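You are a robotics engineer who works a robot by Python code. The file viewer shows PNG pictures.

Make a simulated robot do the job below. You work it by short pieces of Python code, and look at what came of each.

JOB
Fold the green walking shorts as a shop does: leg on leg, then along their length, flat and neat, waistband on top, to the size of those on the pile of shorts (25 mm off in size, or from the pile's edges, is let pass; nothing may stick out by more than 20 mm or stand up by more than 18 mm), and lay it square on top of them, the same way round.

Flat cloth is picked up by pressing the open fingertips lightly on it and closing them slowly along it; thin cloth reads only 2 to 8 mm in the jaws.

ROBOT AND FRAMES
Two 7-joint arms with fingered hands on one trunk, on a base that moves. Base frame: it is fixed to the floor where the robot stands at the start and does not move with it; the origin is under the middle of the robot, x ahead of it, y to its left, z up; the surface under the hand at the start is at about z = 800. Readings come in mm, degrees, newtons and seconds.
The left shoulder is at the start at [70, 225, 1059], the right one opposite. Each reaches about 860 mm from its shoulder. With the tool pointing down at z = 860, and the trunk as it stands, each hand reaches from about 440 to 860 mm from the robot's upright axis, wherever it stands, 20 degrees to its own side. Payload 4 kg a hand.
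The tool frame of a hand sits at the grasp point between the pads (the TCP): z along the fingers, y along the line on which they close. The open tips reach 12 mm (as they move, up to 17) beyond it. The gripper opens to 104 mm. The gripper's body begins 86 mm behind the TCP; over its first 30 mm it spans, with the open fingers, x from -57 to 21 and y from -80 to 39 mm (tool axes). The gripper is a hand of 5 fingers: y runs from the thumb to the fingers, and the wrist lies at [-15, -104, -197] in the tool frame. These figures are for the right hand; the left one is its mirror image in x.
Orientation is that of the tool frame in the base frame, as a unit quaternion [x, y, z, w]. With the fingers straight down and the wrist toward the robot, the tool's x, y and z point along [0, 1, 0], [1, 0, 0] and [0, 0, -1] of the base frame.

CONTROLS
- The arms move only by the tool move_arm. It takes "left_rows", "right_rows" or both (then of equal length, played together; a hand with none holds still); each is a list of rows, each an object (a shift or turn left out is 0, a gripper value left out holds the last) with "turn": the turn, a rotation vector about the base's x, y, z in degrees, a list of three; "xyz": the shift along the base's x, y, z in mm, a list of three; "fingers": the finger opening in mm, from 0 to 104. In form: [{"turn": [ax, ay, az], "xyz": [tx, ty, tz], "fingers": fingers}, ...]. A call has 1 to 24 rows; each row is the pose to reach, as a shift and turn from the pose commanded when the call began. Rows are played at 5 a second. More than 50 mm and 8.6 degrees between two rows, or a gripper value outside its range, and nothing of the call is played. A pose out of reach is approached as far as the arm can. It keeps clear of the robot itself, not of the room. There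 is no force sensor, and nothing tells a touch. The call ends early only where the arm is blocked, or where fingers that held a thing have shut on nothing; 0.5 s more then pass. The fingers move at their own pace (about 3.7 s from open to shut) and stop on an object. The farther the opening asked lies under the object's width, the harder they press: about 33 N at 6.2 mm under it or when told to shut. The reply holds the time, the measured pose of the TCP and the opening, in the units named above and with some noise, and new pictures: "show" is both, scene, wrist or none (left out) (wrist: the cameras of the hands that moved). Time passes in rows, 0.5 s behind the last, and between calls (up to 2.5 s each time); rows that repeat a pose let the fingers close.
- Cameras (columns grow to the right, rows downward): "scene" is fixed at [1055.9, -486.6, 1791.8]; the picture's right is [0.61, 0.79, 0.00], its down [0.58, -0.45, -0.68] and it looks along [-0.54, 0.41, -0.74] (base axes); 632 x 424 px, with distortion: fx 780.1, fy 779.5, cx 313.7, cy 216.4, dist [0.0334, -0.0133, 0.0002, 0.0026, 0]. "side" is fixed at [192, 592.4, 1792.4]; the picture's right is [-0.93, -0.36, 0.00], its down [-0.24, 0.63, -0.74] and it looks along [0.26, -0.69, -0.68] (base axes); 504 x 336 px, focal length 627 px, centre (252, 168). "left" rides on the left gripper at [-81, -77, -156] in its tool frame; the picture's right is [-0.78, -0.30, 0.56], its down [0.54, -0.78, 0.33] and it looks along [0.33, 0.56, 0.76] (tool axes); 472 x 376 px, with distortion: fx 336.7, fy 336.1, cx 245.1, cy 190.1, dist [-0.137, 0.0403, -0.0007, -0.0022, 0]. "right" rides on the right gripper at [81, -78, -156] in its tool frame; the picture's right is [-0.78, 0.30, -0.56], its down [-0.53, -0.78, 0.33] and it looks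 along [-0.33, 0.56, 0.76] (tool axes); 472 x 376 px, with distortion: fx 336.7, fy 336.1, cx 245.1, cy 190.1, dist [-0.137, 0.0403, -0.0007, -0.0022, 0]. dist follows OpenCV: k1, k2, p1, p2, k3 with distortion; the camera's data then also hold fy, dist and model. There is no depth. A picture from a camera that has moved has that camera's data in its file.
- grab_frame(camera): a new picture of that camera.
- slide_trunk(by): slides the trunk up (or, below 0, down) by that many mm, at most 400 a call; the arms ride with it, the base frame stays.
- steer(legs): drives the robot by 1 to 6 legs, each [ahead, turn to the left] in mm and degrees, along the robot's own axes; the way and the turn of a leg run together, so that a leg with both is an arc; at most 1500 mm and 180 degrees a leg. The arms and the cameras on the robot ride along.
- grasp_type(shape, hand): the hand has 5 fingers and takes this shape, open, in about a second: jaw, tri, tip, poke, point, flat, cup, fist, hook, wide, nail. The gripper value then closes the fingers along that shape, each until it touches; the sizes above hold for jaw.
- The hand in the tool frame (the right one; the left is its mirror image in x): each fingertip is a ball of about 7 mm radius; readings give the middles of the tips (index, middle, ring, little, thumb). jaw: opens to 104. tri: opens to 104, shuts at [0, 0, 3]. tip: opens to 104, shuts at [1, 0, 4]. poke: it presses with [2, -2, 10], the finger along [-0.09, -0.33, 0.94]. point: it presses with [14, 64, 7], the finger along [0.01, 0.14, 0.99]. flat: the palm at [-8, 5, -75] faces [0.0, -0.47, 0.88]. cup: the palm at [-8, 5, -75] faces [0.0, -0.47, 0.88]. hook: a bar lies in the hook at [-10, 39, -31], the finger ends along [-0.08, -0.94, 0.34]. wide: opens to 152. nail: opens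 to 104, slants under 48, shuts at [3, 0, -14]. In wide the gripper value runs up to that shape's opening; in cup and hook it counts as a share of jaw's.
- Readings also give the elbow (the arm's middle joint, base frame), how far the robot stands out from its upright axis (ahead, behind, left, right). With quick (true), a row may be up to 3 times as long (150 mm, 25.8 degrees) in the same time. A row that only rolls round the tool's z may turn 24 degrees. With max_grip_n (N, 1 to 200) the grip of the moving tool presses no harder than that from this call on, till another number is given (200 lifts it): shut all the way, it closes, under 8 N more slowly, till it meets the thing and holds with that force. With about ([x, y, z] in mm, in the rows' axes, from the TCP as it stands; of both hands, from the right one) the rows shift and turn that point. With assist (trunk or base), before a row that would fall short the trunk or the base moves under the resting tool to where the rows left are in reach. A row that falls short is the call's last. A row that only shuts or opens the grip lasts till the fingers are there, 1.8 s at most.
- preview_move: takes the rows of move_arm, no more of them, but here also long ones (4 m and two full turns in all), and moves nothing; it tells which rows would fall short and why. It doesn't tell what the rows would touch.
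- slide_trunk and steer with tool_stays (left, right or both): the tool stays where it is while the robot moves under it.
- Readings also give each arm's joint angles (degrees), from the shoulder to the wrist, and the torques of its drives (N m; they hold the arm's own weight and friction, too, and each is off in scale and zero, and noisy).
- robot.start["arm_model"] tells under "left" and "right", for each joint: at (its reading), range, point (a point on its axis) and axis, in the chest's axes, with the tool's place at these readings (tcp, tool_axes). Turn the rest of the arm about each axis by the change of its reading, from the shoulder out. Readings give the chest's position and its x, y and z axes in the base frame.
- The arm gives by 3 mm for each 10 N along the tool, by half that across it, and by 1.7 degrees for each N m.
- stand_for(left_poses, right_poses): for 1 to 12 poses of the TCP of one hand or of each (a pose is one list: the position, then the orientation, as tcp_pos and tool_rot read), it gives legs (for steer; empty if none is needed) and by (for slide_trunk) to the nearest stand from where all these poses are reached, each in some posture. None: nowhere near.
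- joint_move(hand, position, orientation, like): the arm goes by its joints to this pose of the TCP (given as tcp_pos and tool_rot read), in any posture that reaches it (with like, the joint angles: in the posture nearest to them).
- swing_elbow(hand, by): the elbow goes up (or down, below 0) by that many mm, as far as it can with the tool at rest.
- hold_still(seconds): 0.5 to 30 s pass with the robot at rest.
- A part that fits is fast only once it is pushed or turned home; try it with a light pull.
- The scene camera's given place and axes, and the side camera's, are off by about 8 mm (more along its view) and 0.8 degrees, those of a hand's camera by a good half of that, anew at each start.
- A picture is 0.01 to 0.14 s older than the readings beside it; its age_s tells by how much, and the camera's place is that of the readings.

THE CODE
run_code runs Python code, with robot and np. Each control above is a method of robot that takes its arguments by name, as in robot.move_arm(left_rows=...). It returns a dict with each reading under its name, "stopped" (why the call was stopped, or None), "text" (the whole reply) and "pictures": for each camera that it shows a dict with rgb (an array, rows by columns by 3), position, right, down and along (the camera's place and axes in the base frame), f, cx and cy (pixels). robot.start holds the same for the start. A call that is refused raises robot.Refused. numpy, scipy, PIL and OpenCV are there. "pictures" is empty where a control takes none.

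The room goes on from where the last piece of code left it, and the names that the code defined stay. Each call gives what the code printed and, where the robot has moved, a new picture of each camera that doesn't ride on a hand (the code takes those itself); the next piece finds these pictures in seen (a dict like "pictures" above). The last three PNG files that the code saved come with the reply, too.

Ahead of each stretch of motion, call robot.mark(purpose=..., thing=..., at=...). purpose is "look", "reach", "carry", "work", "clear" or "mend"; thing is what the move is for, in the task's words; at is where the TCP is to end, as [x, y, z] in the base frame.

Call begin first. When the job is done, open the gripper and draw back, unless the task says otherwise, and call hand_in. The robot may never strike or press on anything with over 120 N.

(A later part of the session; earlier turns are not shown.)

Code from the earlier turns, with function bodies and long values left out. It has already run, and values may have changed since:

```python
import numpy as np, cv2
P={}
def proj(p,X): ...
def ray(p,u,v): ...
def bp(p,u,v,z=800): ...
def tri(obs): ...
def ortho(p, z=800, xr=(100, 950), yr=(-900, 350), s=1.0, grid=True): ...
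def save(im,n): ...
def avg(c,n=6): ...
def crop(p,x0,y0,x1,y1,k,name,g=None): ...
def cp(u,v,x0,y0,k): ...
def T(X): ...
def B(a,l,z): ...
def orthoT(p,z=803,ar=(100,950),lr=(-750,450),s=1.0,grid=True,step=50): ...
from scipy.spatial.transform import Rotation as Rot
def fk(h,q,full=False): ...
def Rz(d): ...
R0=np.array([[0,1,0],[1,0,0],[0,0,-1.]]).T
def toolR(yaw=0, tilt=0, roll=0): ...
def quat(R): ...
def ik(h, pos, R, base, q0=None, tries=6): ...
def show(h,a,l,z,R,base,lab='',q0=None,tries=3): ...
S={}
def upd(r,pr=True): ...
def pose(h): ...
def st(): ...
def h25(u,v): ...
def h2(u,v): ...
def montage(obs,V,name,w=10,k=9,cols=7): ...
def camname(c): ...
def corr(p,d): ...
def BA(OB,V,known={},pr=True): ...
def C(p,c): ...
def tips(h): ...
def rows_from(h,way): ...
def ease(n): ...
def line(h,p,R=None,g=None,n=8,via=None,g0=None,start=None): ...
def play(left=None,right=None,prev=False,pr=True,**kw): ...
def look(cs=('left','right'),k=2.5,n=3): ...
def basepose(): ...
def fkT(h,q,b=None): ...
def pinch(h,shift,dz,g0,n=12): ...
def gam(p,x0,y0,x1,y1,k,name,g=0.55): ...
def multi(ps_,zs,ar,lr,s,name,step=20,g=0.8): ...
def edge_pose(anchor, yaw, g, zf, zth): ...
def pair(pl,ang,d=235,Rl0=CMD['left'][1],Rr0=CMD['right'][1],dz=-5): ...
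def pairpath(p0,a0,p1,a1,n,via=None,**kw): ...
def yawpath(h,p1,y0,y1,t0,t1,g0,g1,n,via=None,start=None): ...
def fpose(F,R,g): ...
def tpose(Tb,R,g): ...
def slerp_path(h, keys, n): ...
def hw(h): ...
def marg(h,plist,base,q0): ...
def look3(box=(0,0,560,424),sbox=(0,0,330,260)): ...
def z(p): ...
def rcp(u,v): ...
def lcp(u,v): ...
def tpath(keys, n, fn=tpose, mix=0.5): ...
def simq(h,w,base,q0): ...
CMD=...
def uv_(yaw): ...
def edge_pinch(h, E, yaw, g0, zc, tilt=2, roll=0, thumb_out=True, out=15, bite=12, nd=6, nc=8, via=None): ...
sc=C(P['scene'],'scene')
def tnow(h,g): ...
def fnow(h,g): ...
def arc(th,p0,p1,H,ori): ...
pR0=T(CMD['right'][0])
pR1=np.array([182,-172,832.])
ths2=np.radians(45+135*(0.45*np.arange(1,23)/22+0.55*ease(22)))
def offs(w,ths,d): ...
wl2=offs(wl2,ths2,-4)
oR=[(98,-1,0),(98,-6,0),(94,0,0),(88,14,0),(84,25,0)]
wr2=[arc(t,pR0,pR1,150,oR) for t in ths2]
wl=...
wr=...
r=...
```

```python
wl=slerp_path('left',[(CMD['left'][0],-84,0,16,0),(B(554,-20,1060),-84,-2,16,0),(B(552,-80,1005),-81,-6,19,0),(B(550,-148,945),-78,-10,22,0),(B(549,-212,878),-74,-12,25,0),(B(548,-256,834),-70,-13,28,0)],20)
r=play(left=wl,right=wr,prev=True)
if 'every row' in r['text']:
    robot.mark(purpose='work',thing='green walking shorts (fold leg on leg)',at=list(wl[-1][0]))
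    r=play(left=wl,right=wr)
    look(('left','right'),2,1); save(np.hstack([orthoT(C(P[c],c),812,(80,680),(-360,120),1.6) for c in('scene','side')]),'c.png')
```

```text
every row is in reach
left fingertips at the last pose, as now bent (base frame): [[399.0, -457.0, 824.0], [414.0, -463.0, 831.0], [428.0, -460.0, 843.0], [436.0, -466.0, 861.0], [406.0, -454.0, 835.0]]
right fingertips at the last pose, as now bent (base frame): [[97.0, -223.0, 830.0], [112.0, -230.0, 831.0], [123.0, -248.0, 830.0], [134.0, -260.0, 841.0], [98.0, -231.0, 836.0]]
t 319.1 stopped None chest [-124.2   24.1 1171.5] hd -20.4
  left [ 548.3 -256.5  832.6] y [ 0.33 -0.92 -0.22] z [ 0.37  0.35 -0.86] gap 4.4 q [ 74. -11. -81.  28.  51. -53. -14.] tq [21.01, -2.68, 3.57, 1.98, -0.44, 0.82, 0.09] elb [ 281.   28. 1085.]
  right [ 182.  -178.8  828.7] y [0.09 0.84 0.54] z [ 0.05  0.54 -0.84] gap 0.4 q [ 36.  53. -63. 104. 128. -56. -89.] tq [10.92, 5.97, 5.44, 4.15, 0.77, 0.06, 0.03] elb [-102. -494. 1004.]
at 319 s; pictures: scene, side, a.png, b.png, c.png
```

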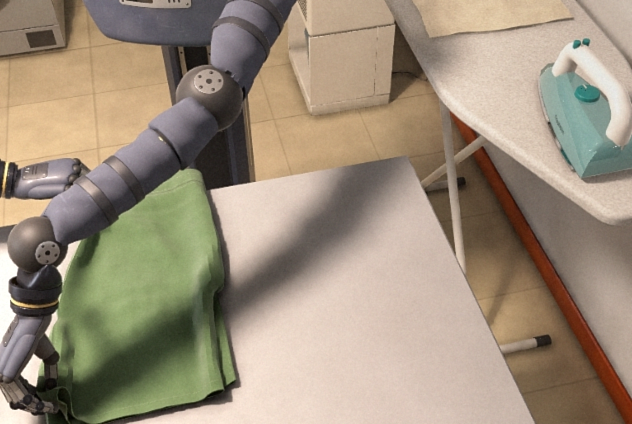

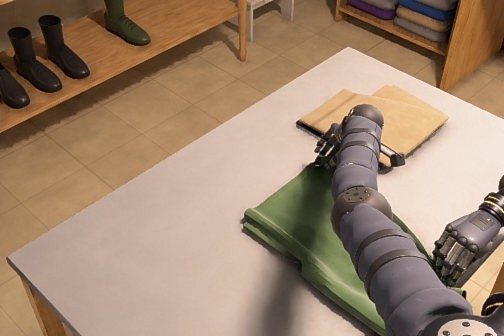

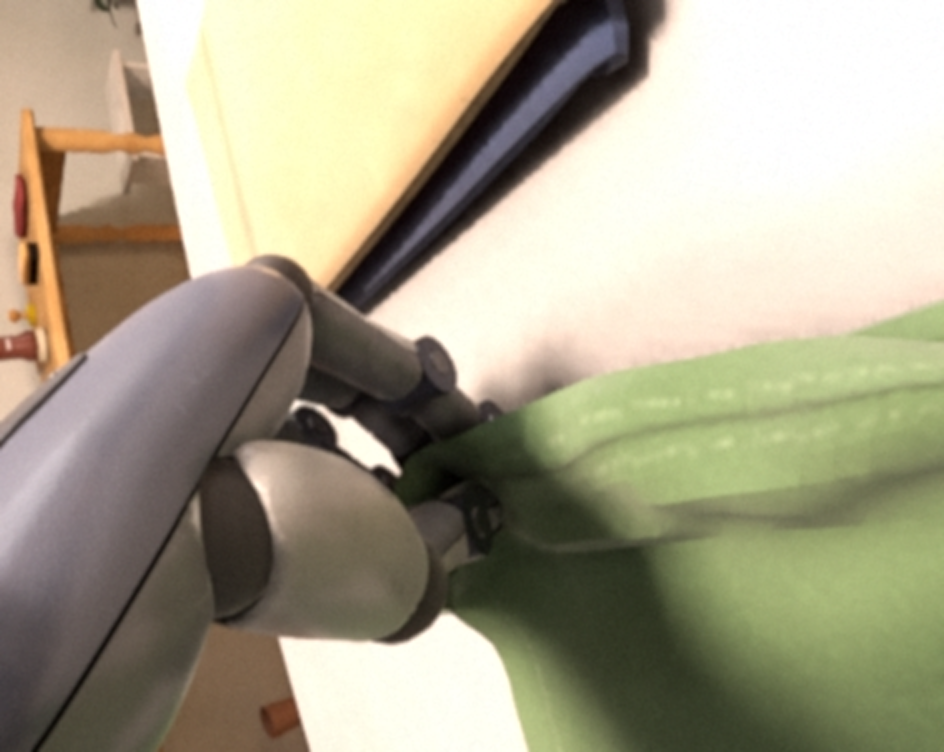

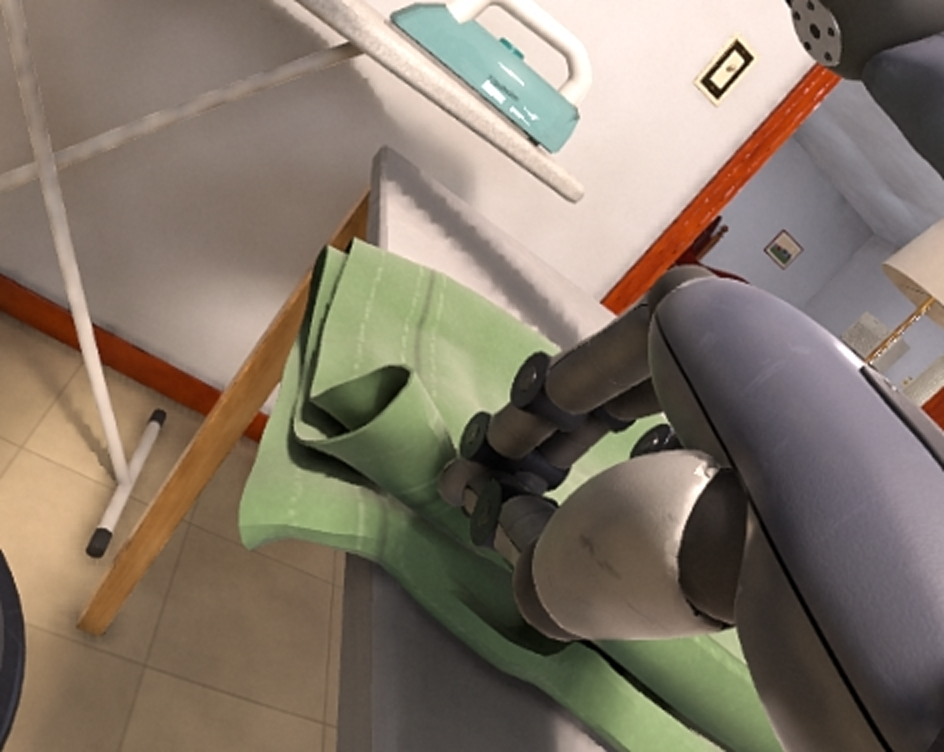

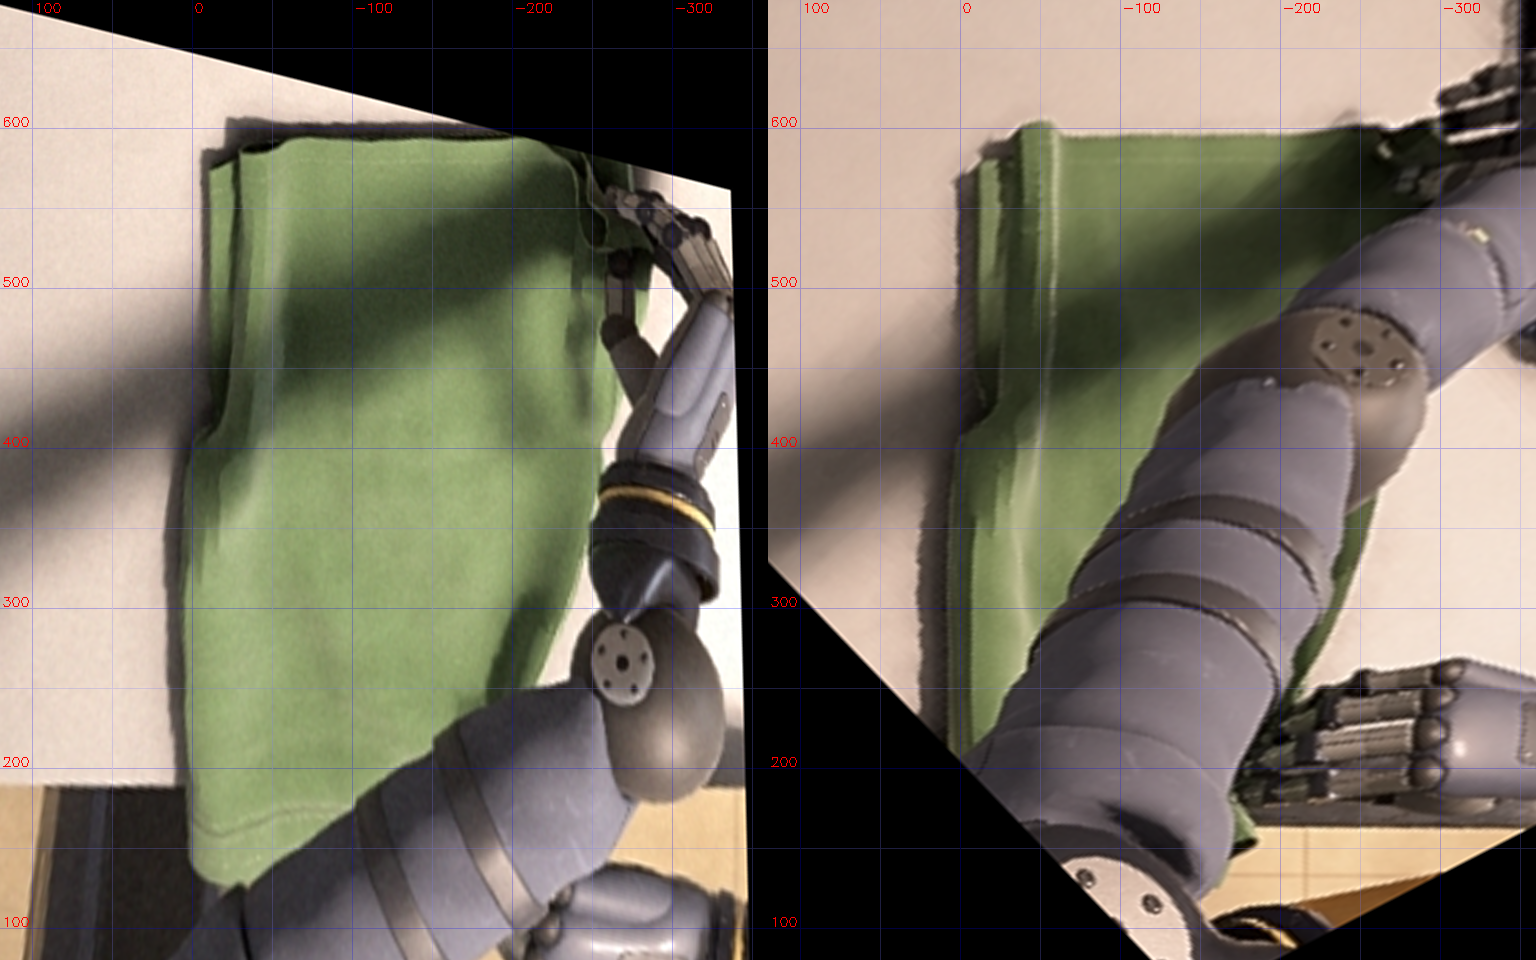

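```python
wr=slerp_path('right',[(CMD['right'][0],84,33,0,0),(B(181,-192,829),84,36,0,0)],4)
wr+=tpath([(*T(wr[-1][0]+wr[-1][1]@np.array([0,-7.5,3.2])),84,36,0,0),(181,-205,822,84,36,0,20),(181,-230,826,84,34,0,34),(185,-275,870,80,25,0,40)],10)
t0=tnow('left',4.4)
wl=[(CMD['left'][0],CMD['left'][1],0)]*2+tpath([(*t0,-70,-13,28,4.4),(t0[0],t0[1]-3,t0[2]+3,-70,-12,28,22),(t0[0]-8,t0[1]-2,t0[2]+30,-70,-9,26,32),(t0[0]-50,t0[1]+50,t0[2]+75,-72,-5,18,36)],12)
r=play(left=wl,right=wr,prev=True)
if 'every row' in r['text']:
    robot.mark(purpose='clear',thing='green walking shorts',at=list(wl[-1][0]))
    r=play(left=wl,right=wr)
    look(('left','right'),2,2); save(np.hstack([orthoT(C(P[c],c),812,(80,680),(-360,120),1.6) for c in('scene','side')]),'c.png')
```

```text
every row is in reach
left fingertips at the last pose, as now bent (base frame): [[370.0, -408.0, 901.0], [386.0, -414.0, 906.0], [402.0, -409.0, 915.0], [413.0, -413.0, 932.0], [378.0, -403.0, 910.0]]
right fingertips at the last pose, as now bent (base frame): [[75.0, -294.0, 883.0], [90.0, -302.0, 883.0], [100.0, -319.0, 884.0], [110.0, -331.0, 896.0], [77.0, -301.0, 889.0]]
t 322.4 stopped None chest [-124.    24.3 1171.6] hd -20.4
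  left [ 502.7 -220.8  908.4] y [ 0.31 -0.95 -0.09] z [ 0.26  0.17 -0.95] gap 34.8 q [ 78.  12. -81.  68.  57. -61.   2.] tq [21.24, -1.57, 7.35, 1.03, -0.27, 0.62, 0.05] elb [ 337.  143. 1105.]
  right [ 189.2 -252.5  884. ] y [0.16 0.89 0.42] z [ 0.07  0.42 -0.91] gap 40.3 q [ 44.  63. -60. 108. 128. -60. -80.] tq [10.15, 6.97, 5.62, 2.62, 0.85, 0.17, -0.04] elb [-122. -521. 1058.]
at 323 s; pictures: scene, side, a.png, b.png, c.png
```

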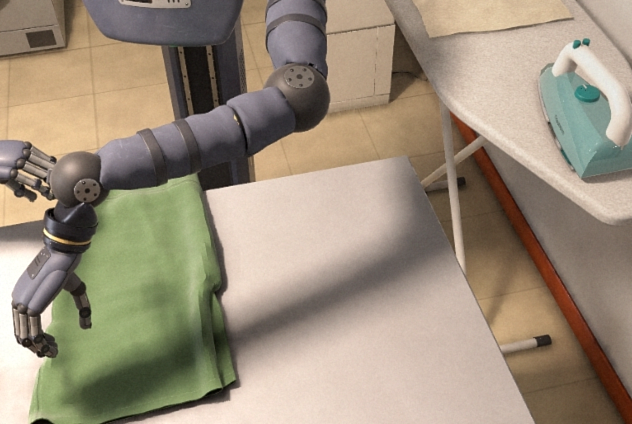

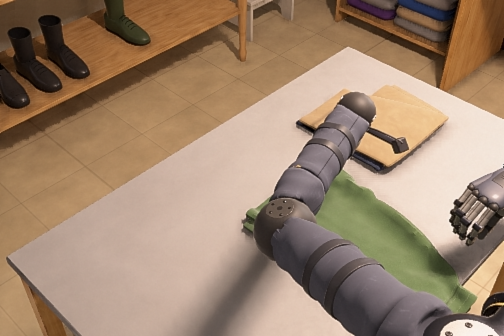

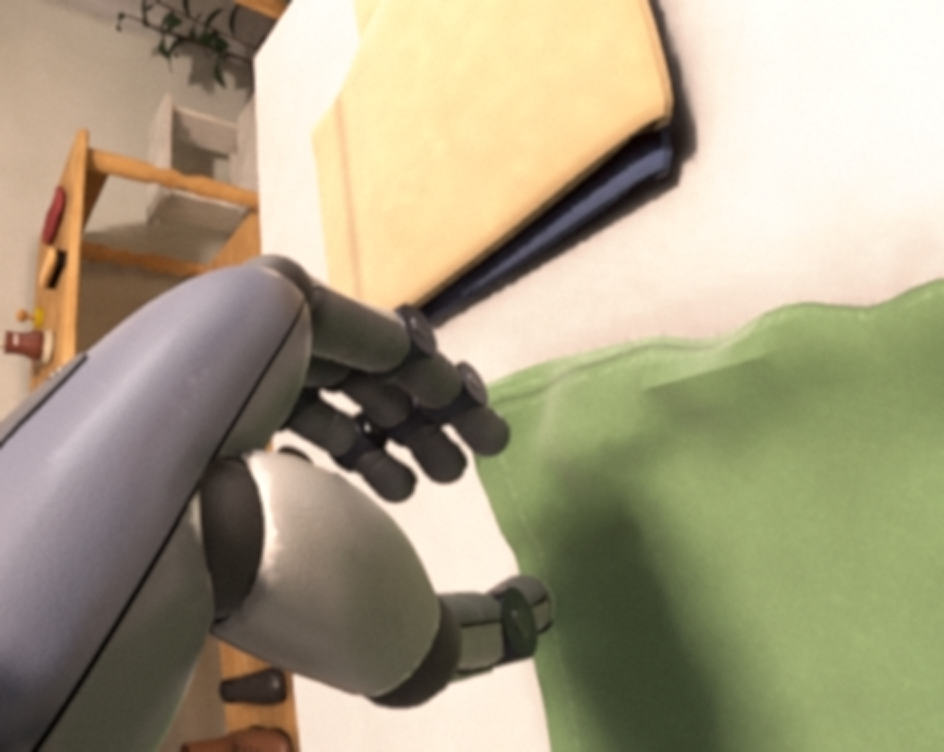

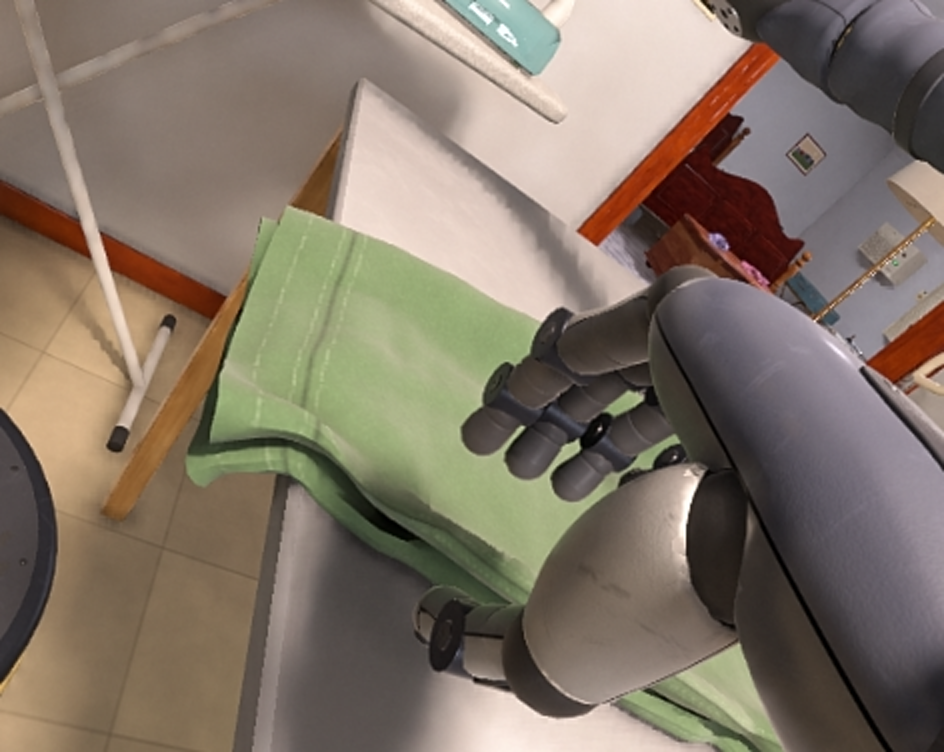

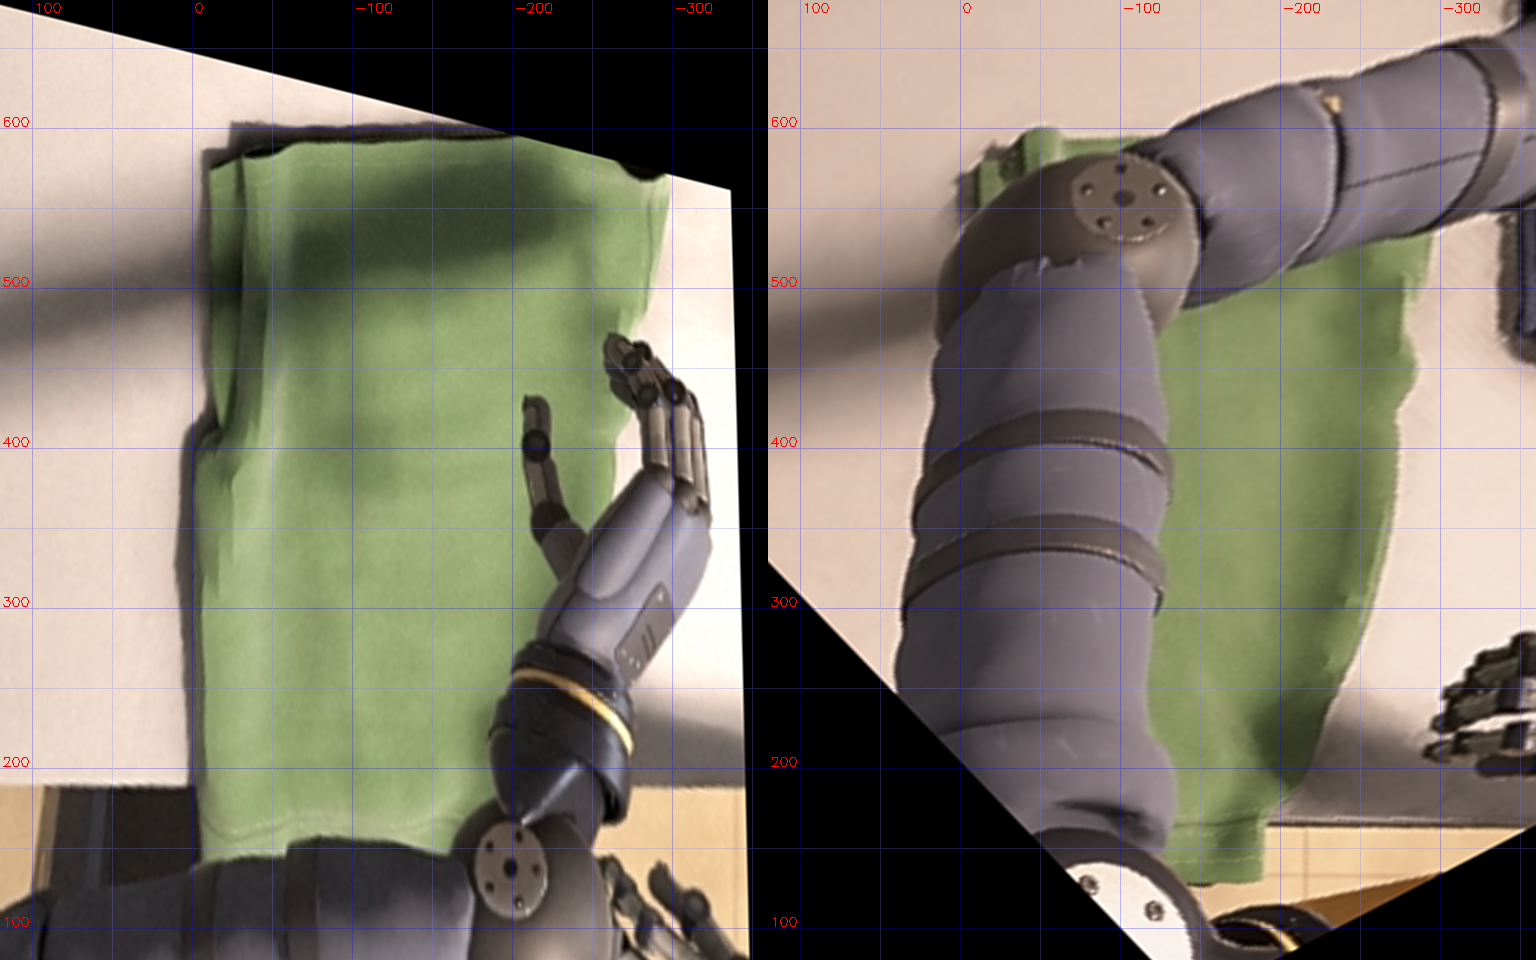

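```python
wl=tpath([(*fnow('left',36),-72,-5,18,36),(485,-160,868,-68,-7,8,36),(478,-122,830,-65,-8,3,36),(478,-122,812.6,-65,-8,3,36)],9,fn=fpose)
wl+=[fpose(B(478,-122-18*s,812.5),toolR(-65,-8,3),36) for s in ease(5)]
wl+=tpath([(478,-140,812.5,-65,-8,3,36),(476,-141,835,-65,-8,3,36),(420,-80,885,-62,-8,2,36)],7,fn=fpose)
r=play(left=wl,prev=True)
if 'every row' in r['text']:
    robot.mark(purpose='work',thing='green walking shorts (smooth the top leg)',at=list(wl[13][0]))
    r=play(left=wl)
    look(('left','right'),2,2); save(np.hstack([orthoT(C(P[c],c),812,(80,680),(-360,120),1.6) for c in('scene','side')]),'c.png')
```

```text
every row is in reach
left fingertips at the last pose, as now bent (base frame): [[349.0, -239.0, 884.0], [366.0, -237.0, 884.0], [382.0, -237.0, 889.0], [398.0, -239.0, 901.0], [351.0, -188.0, 892.0]]
t 327.2 stopped None chest [-124.2   24.4 1171.9] hd -20.4
  left [408.3 -59.  891.1] y [ 0.47 -0.87 -0.14] z [-0.03  0.14 -0.99] gap 34.0 q [ 69.  41. -76. 106.  63. -68.  22.] tq [16.84, 0.43, 7.99, 1.13, -0.2, 0.57, -0.04] elb [ 321.  317. 1085.]
  right [ 188.9 -251.7  883.6] y [0.16 0.89 0.42] z [ 0.07  0.42 -0.91] gap 40.3 q [ 44.  63. -60. 108. 128. -60. -80.] tq [10.61, 7.43, 5.78, 2.87, 0.77, 0.29, 0.05] elb [-121. -521. 1058.]
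at 327 s; pictures: scene, side, a.png, b.png, c.png
```

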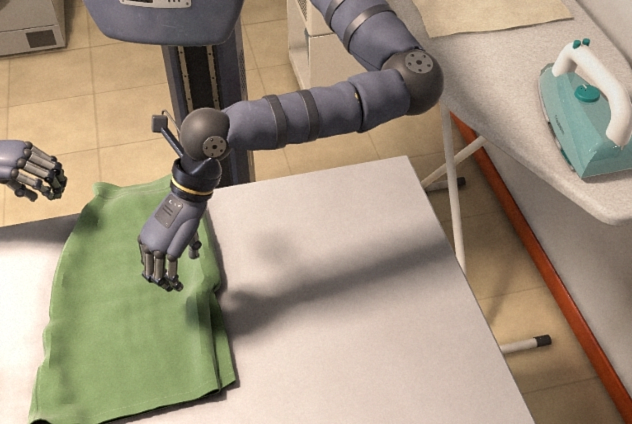

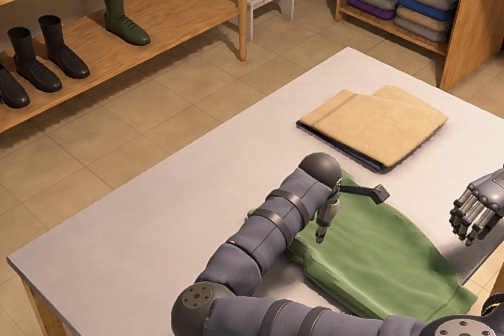

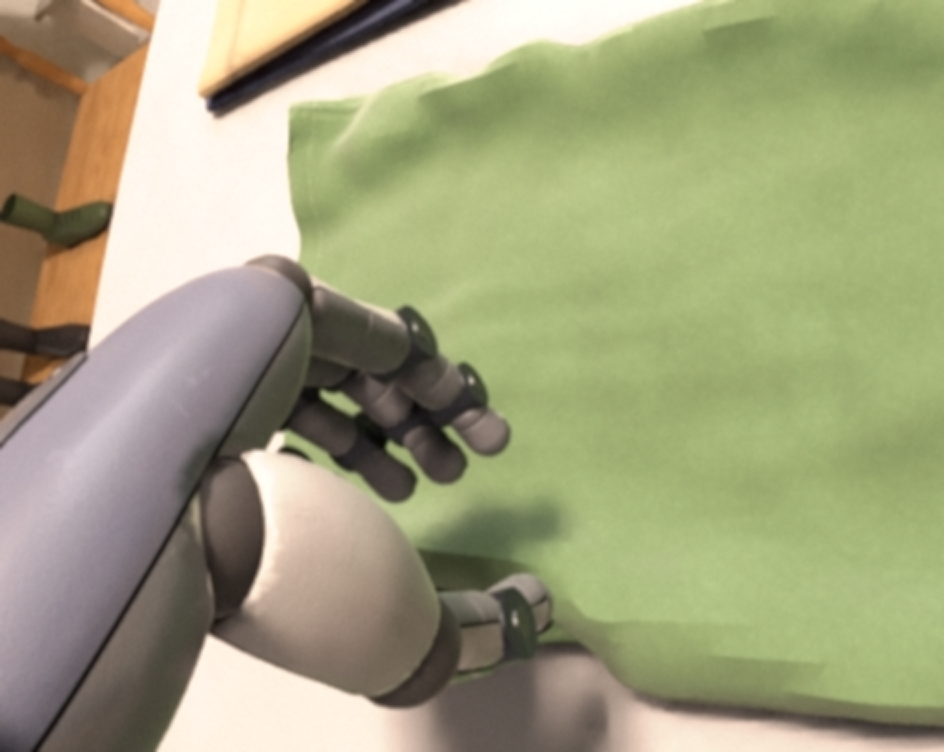

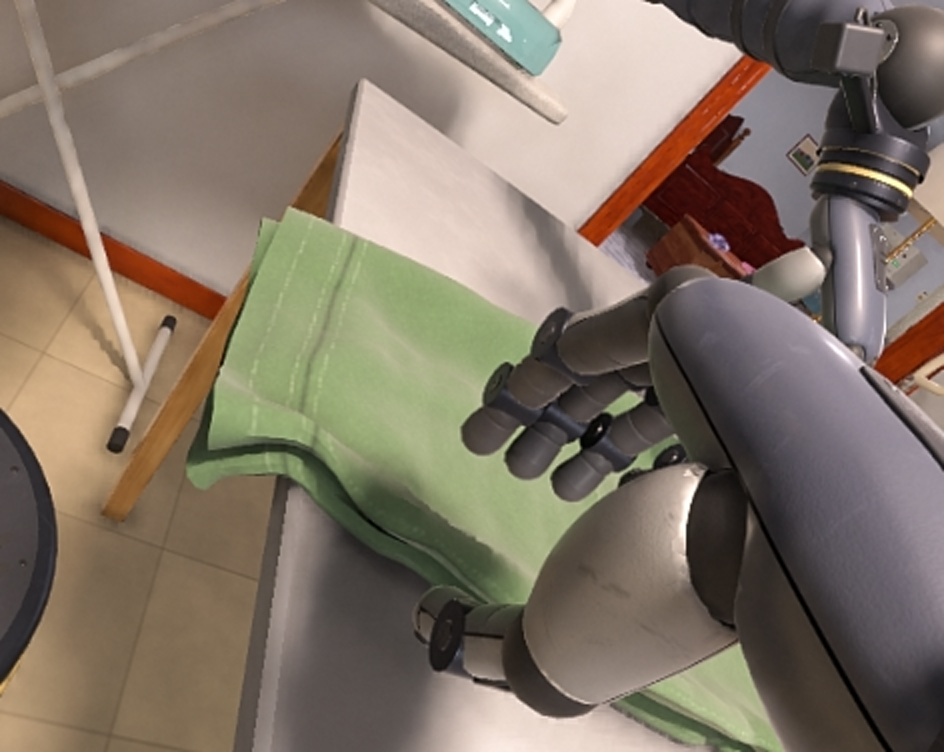

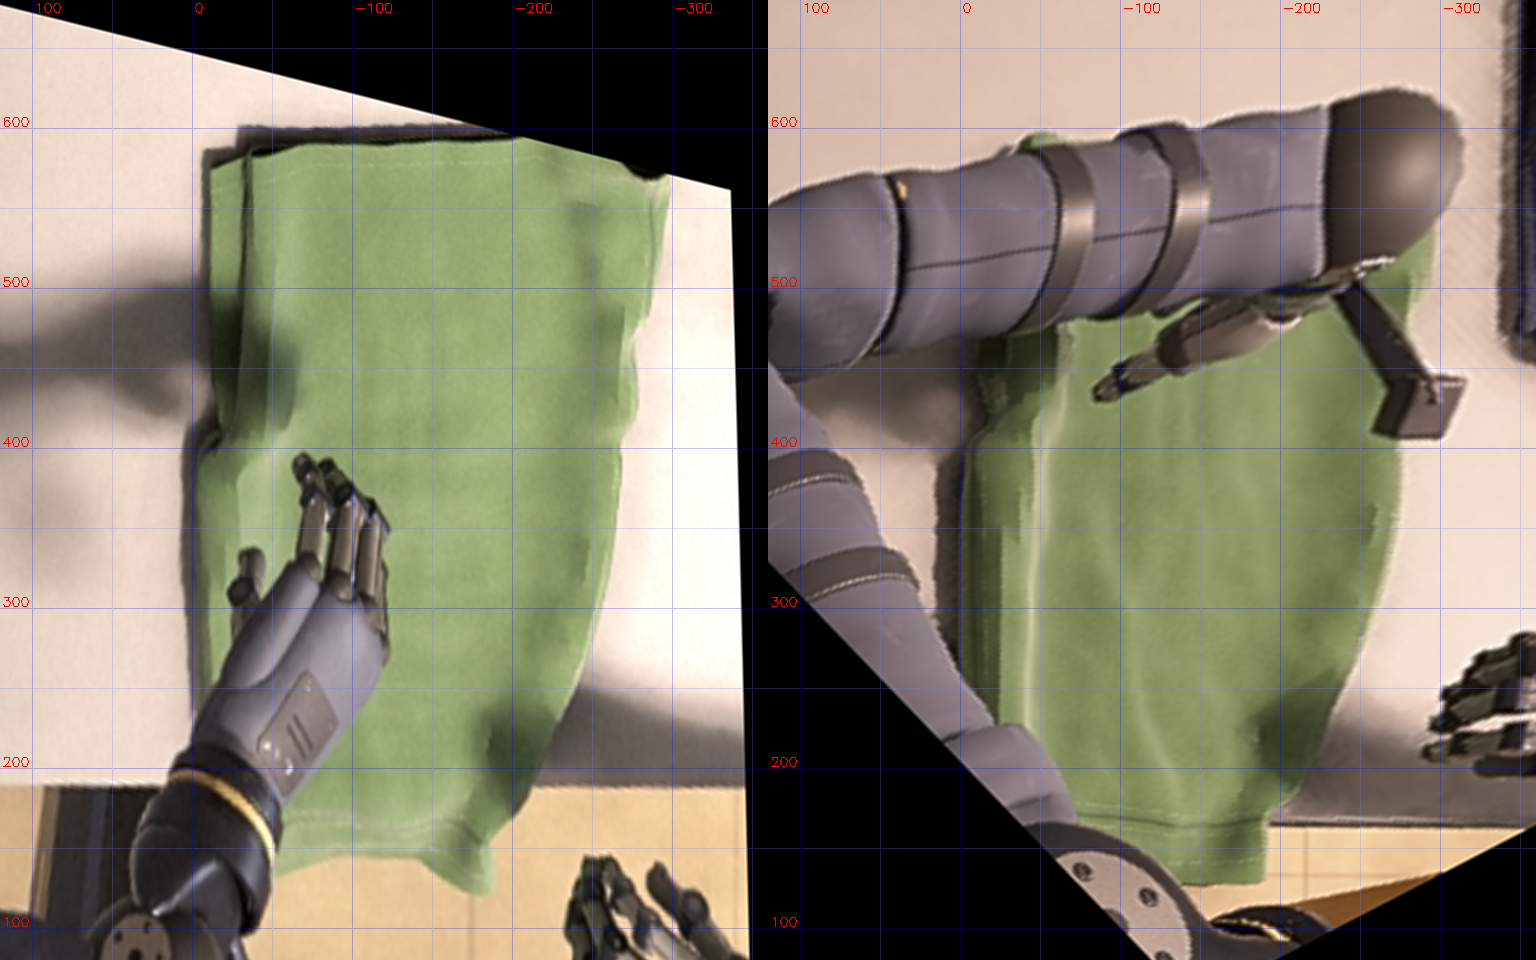

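```python
seqL=[(150,-28,815,toolR(-25,50,0)),(60,-28,900,toolR(-28,45,0)),(0,-28,990,toolR(-30,30,0)),(150,-28,1035,toolR(-25,15,0)),(365,-28,845,toolR(-25,-15,0)),(180,-32,825,toolR(-20,50,0))]
seqR=[(150,-162,815,toolR(25,50,0)),(60,-162,900,toolR(28,45,0)),(0,-162,990,toolR(30,30,0)),(150,-162,1035,toolR(25,15,0)),(365,-162,845,toolR(25,-15,0)),(180,-230,825,toolR(20,50,0))]
for b in ((-307,75,-10.4,1172),(-300,40,-10,1172),(-290,0,-10,1172),(-300,-60,0,1172),(-290,0,-10,1280)):
    print(b)
    for h,seq,q in (('left',seqL,np.array([30,41,-50,106,40,-30,22.])),('right',seqR,np.array([30,41,-50,106,40,-30,22.]))):
        out=[]
        for x in seq:
            q,e,m,el=ik(h,B(*x[:3]),x[3],b,q,1); out.append('%d/%d[%d %d %d]'%(e,m,q[4],q[5],q[6]))
        print('  ',h,' '.join(out))
print(np.round(T(bp(sc,310,113,0))),np.round(T(bp(sc,65,47,0))))
```

```text
(-307, 75, -10.4, 1172)
   left 0/34[-67 -47 81] 0/11[-55 -58 54] 14/0[-51 -80 10] 0/0[0 -114 30] 0/25[46 -73 24] 0/37[-60 -62 85]
   right 0/35[31 7 4] 0/9[105 21 -54] 40/0[-12 0 91] 0/14[63 -57 33] 0/34[69 -66 -10] 0/40[71 18 -21]
(-300, 40, -10, 1172)
   left 0/30[-68 -45 83] 0/7[-56 -56 56] 39/0[-60 -59 0] 0/0[-12 -114 9] 0/22[22 -83 13] 0/33[-66 -45 77]
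   right 0/32[38 3 -8] 0/6[41 -13 -8] 59/0[83 -9 -7] 0/11[50 -29 72] 132/0[93 -17 26] 69/0[124 64 -15]
(-290, 0, -10, 1172)
   left 0/26[-70 -43 86] 0/2[-58 -56 61] 67/0[-73 -43 5] 0/0[-20 -114 -8] 0/22[15 -89 6] 0/28[-68 -36 75]
   right 0/29[-20 -1 43] 0/3[-40 -21 74] 78/0[-18 -4 95] 0/8[53 -54 59] 0/33[71 -64 3] 0/32[-81 -20 123]
(-300, -60, 0, 1172)
   left 0/28[-66 -28 84] 0/1[-45 -44 60] 92/0[-56 -49 -11] 0/0[-7 -114 -10] 0/17[17 -84 -1] 0/29[-46 -16 50]
   right 0/25[-66 -11 85] 2/0[-27 -22 45] 108/0[-12 -5 71] 0/3[47 -74 62] 0/42[65 -66 15] 0/26[-70 -17 100]
(-290, 0, -10, 1280)
   left 0/48[-92 -43 113] 0/21[-75 -51 87] 16/0[-48 -44 28] 0/6[-6 -95 17] 0/30[30 -69 14] 0/44[-90 -41 107]
   right 0/51[19 17 1] 0/22[61 2 -41] 25/0[-33 -23 73] 0/10[33 -63 41] 0/24[64 -55 -7] 0/54[69 31 -27]
[-898.  444.    0.] [-1516.  -383.     0.]
at 327 s; pictures: none, as the robot has not moved
```

```python
robot.mark(purpose='reach',thing='green walking shorts (folded waistband)',at=list(B(150,-162,815)))
r=robot.steer(legs=[[-150,32],[-210,-11.6]]); upd(r,True); print(r['stopped'])
CMD={h:pose(h) for h in('left','right')}
for c in P: P[c]=avg(c,3)
save(np.hstack([orthoT(C(P[c],c),812,(80,680),(-360,120),1.6) for c in('scene','side')]),'c.png')
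gam(P['side'],200,130,504,336,4,'a.png',0.8); gam(P['scene'],10,150,290,424,4,'b.png',0.8)
```

```text
t 330.7 stopped None chest [-480.8   14.  1171.9] hd -0.1
  left [ 48.  120.8 891.7] y [ 0.74 -0.66 -0.14] z [-0.08  0.12 -0.99] gap 34.0 q [ 69.  41. -76. 106.  63. -68.  22.] tq [15.91, 0.86, 7.92, 1.53, -0.34, 0.65, 0.06] elb [-164.  442. 1085.]
  right [ -90.8 -136.   883.7] y [-0.16  0.89  0.42] z [-0.08  0.42 -0.91] gap 40.3 q [ 44.  62. -60. 108. 128. -60. -80.] tq [10.73, 7.41, 6.22, 2.54, 0.77, 0.3, -0.07] elb [-288. -496. 1057.]
None
at 331 s; pictures: scene, side, c.png, a.png, b.png
```

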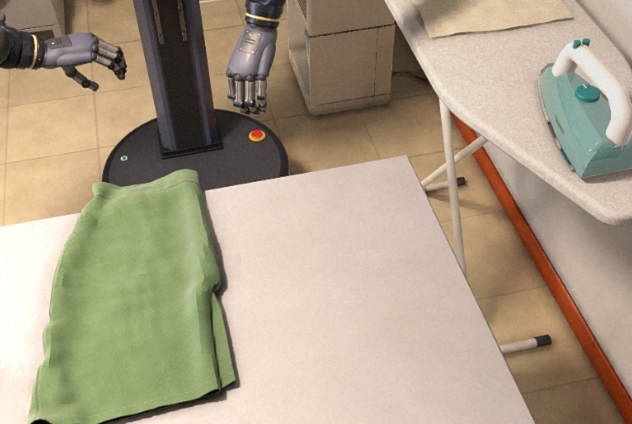

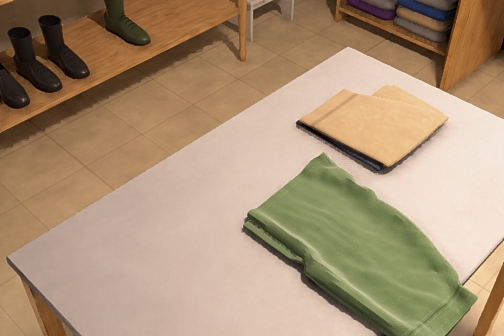

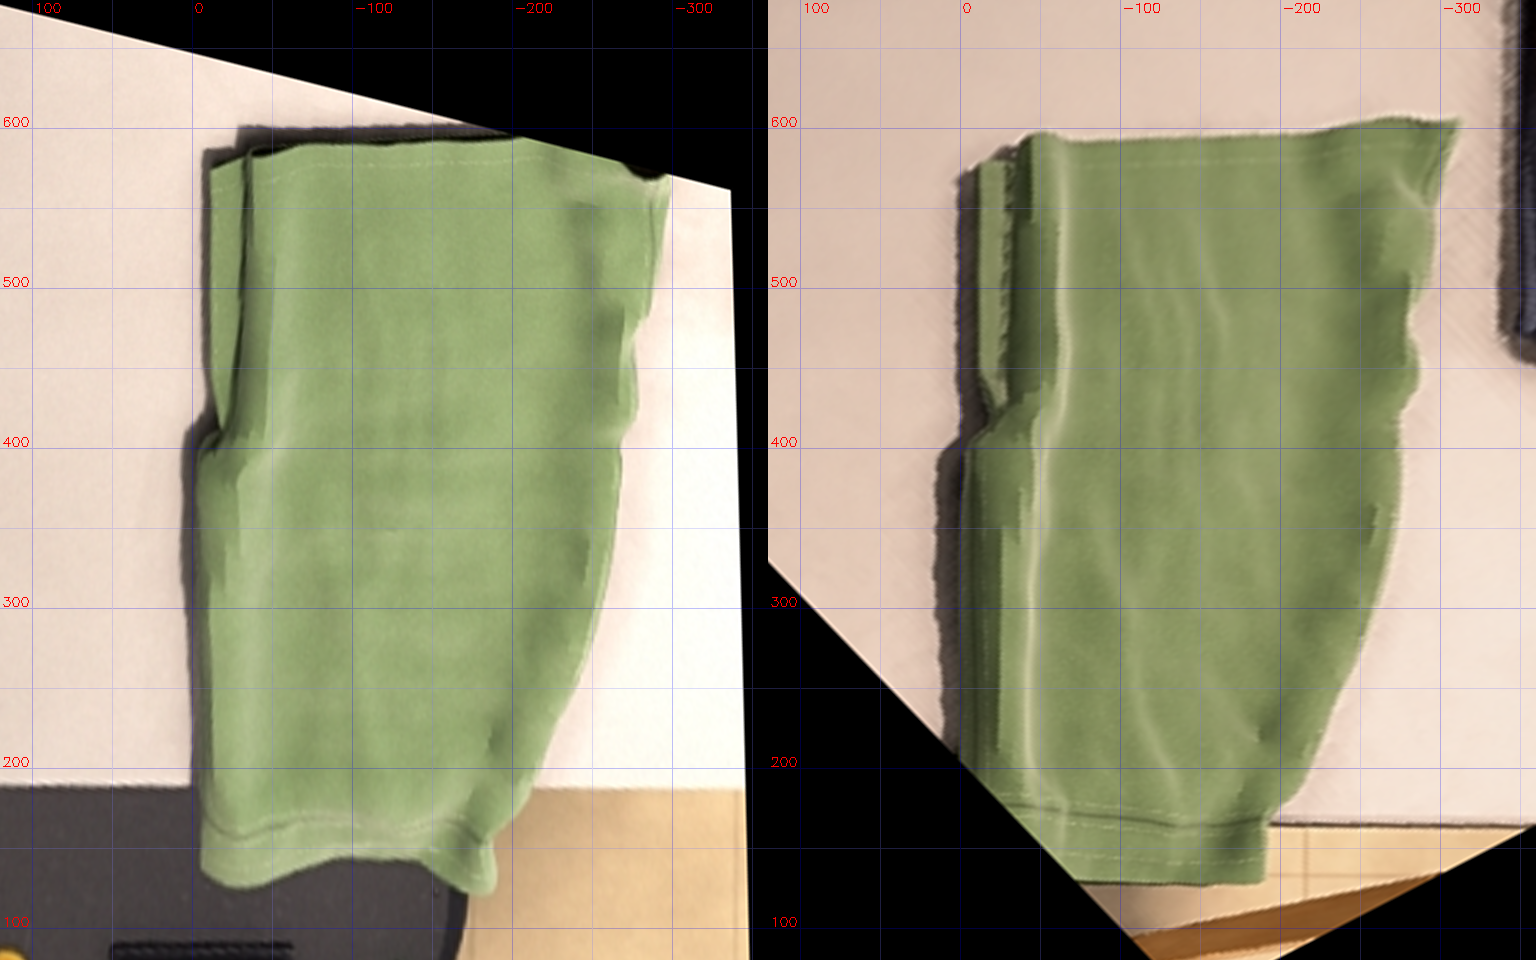

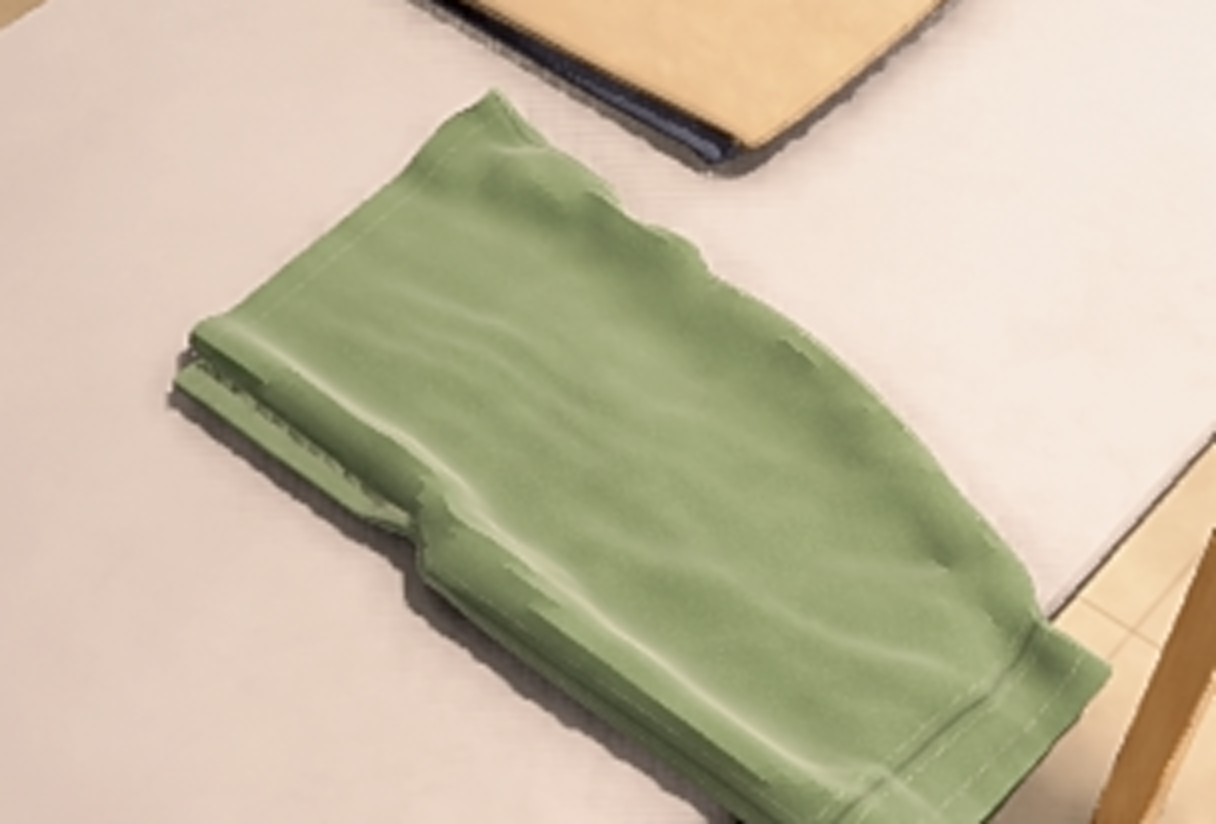

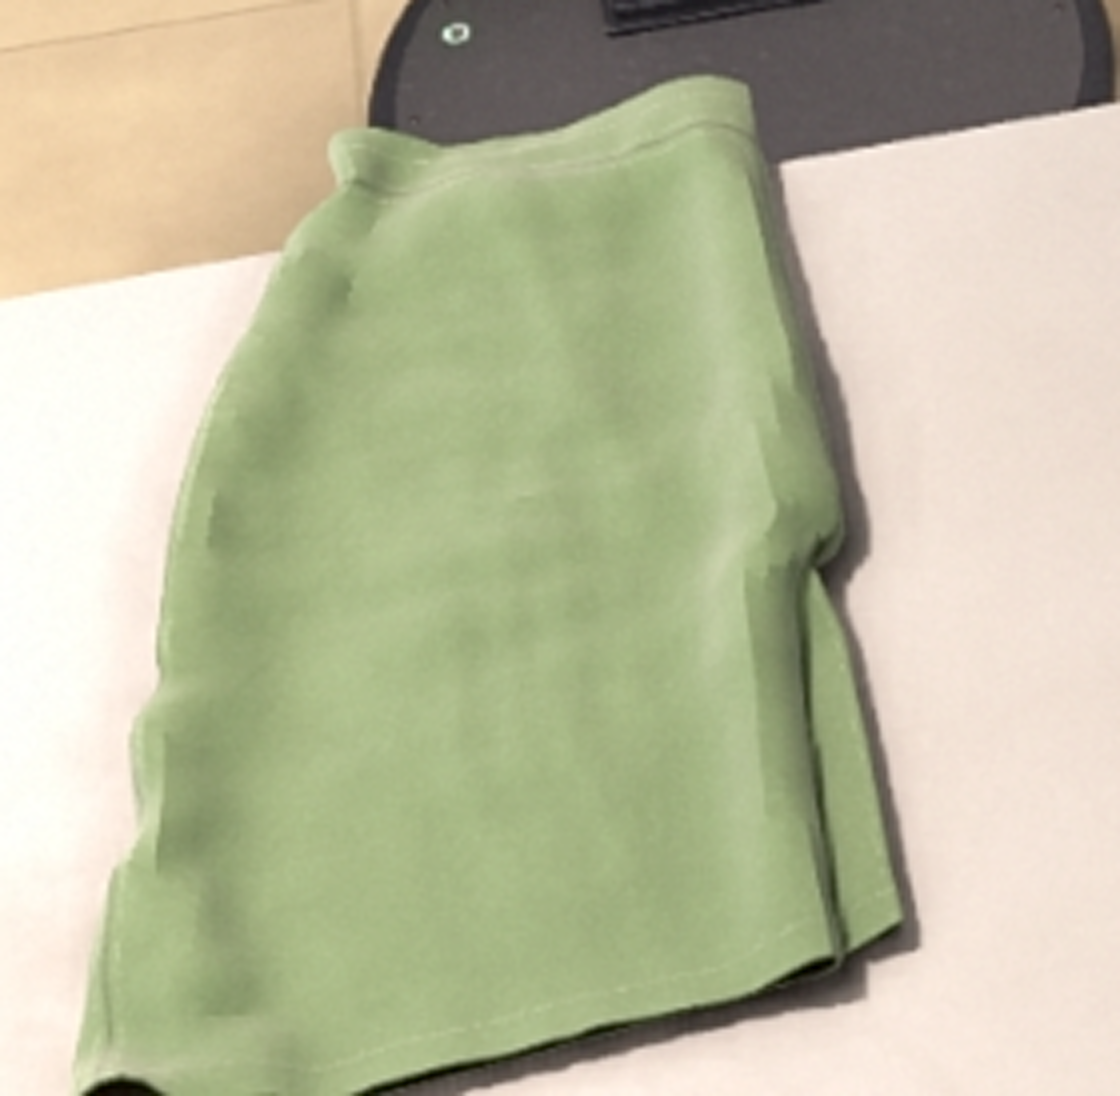

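```python
def ypr(R):
    # inverse of toolR
    M=Rz(23)@R@R0.T; e=Rot.from_matrix(M).as_euler('ZYX',degrees=True); return e[0],-e[1],e[2]
print(np.round(ypr(toolR(20,30,10))),np.round(ypr(CMD['left'][1]),1),np.round(ypr(CMD['right'][1]),1))
wl=slerp_path('left',[(CMD['left'][0],*ypr(CMD['left'][1]),36),(B(40,45,860),-32,22,0,58),(B(72,-14,812),-25,50,0,80)],16)
wr=slerp_path('right',[(CMD['right'][0],*ypr(CMD['right'][1]),40),(B(-15,-172,850),62,36,0,60),(B(72,-182,812),25,50,0,80)],16)
r=play(left=wl,right=wr,prev=True)
b=(-481,14,0,1172)
simq('left',wl,b,S['left_joint angles']); simq('right',wr,b,S['right_joint angles'])
```

```text
[20. 30. 10.] [-41.5  -8.    2.1] [1.003e+02 2.500e+01 1.000e-01]
every row is in reach
left fingertips at the last pose, as now bent (base frame): [[70.0, -59.0, 828.0], [82.0, -48.0, 828.0], [93.0, -35.0, 831.0], [99.0, -18.0, 840.0], [52.0, -30.0, 790.0]]
right fingertips at the last pose, as now bent (base frame): [[16.0, -189.0, 830.0], [16.0, -206.0, 831.0], [15.0, -222.0, 832.0], [7.0, -239.0, 842.0], [-20.0, -196.0, 788.0]]
left 2 [ 61.  42. -72. 113.  49. -62.  32.] 0.0
left 5 [ 46.  40. -64. 117.  29. -58.  39.] 0.0
left 8 [ 29.  32. -54. 116.   7. -50.  39.] 0.0
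left 11 [ 21.  27. -54. 110. -17. -38.  52.] 0.0
left 14 [ 17.  21. -54. 101. -47. -30.  74.] 0.0
right 2 [ 13.  49. -19. 107. 110. -70. -69.] 0.0
right 5 [  3.  41.  -6. 107. 103. -64. -66.] 0.0
right 8 [ -4.  31.   1. 107.  94. -55. -64.] 0.0
right 11 [ -7.  25.   2. 106.  90. -40. -64.] 0.0
right 14 [ -7.  23.  -4. 103.  91. -21. -68.] 0.0
at 331 s; pictures: scene, side
```

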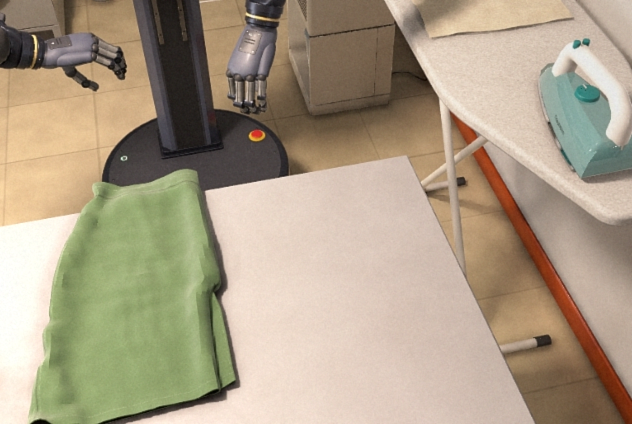

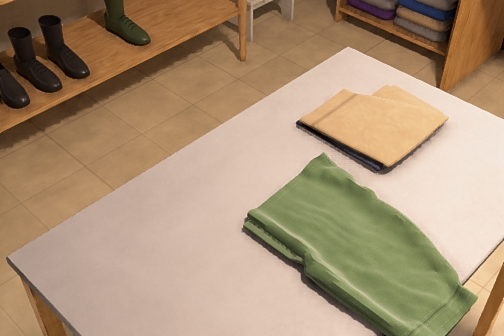

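```python
r=play(left=wl,right=wr)
look(('left','right'),2.5,3)
```

```text
t 334.4 stopped None chest [-479.7   14.3 1172.4] hd -0.1
  left [ 73.2 -13.8 811.2] y [ 0.58 -0.28  0.77] z [ 0.69 -0.32 -0.64] gap 82.1 q [ 18.  21. -57.  97. -58. -31.  85.] tq [10.5, -0.82, 4.29, 6.88, -0.53, 0.07, -0.02] elb [-301.  343.  878.]
  right [  73.3 -182.   811.5] y [0.58 0.27 0.77] z [ 0.69  0.32 -0.64] gap 81.0 q [  -4.   34.  -18.  102.  133.   -3. -102.] tq [7.53, 6.61, 3.08, 6.07, -0.04, -0.15, -0.07] elb [-408. -392.  896.]
at 334 s; pictures: scene, side, a.png, b.png
```

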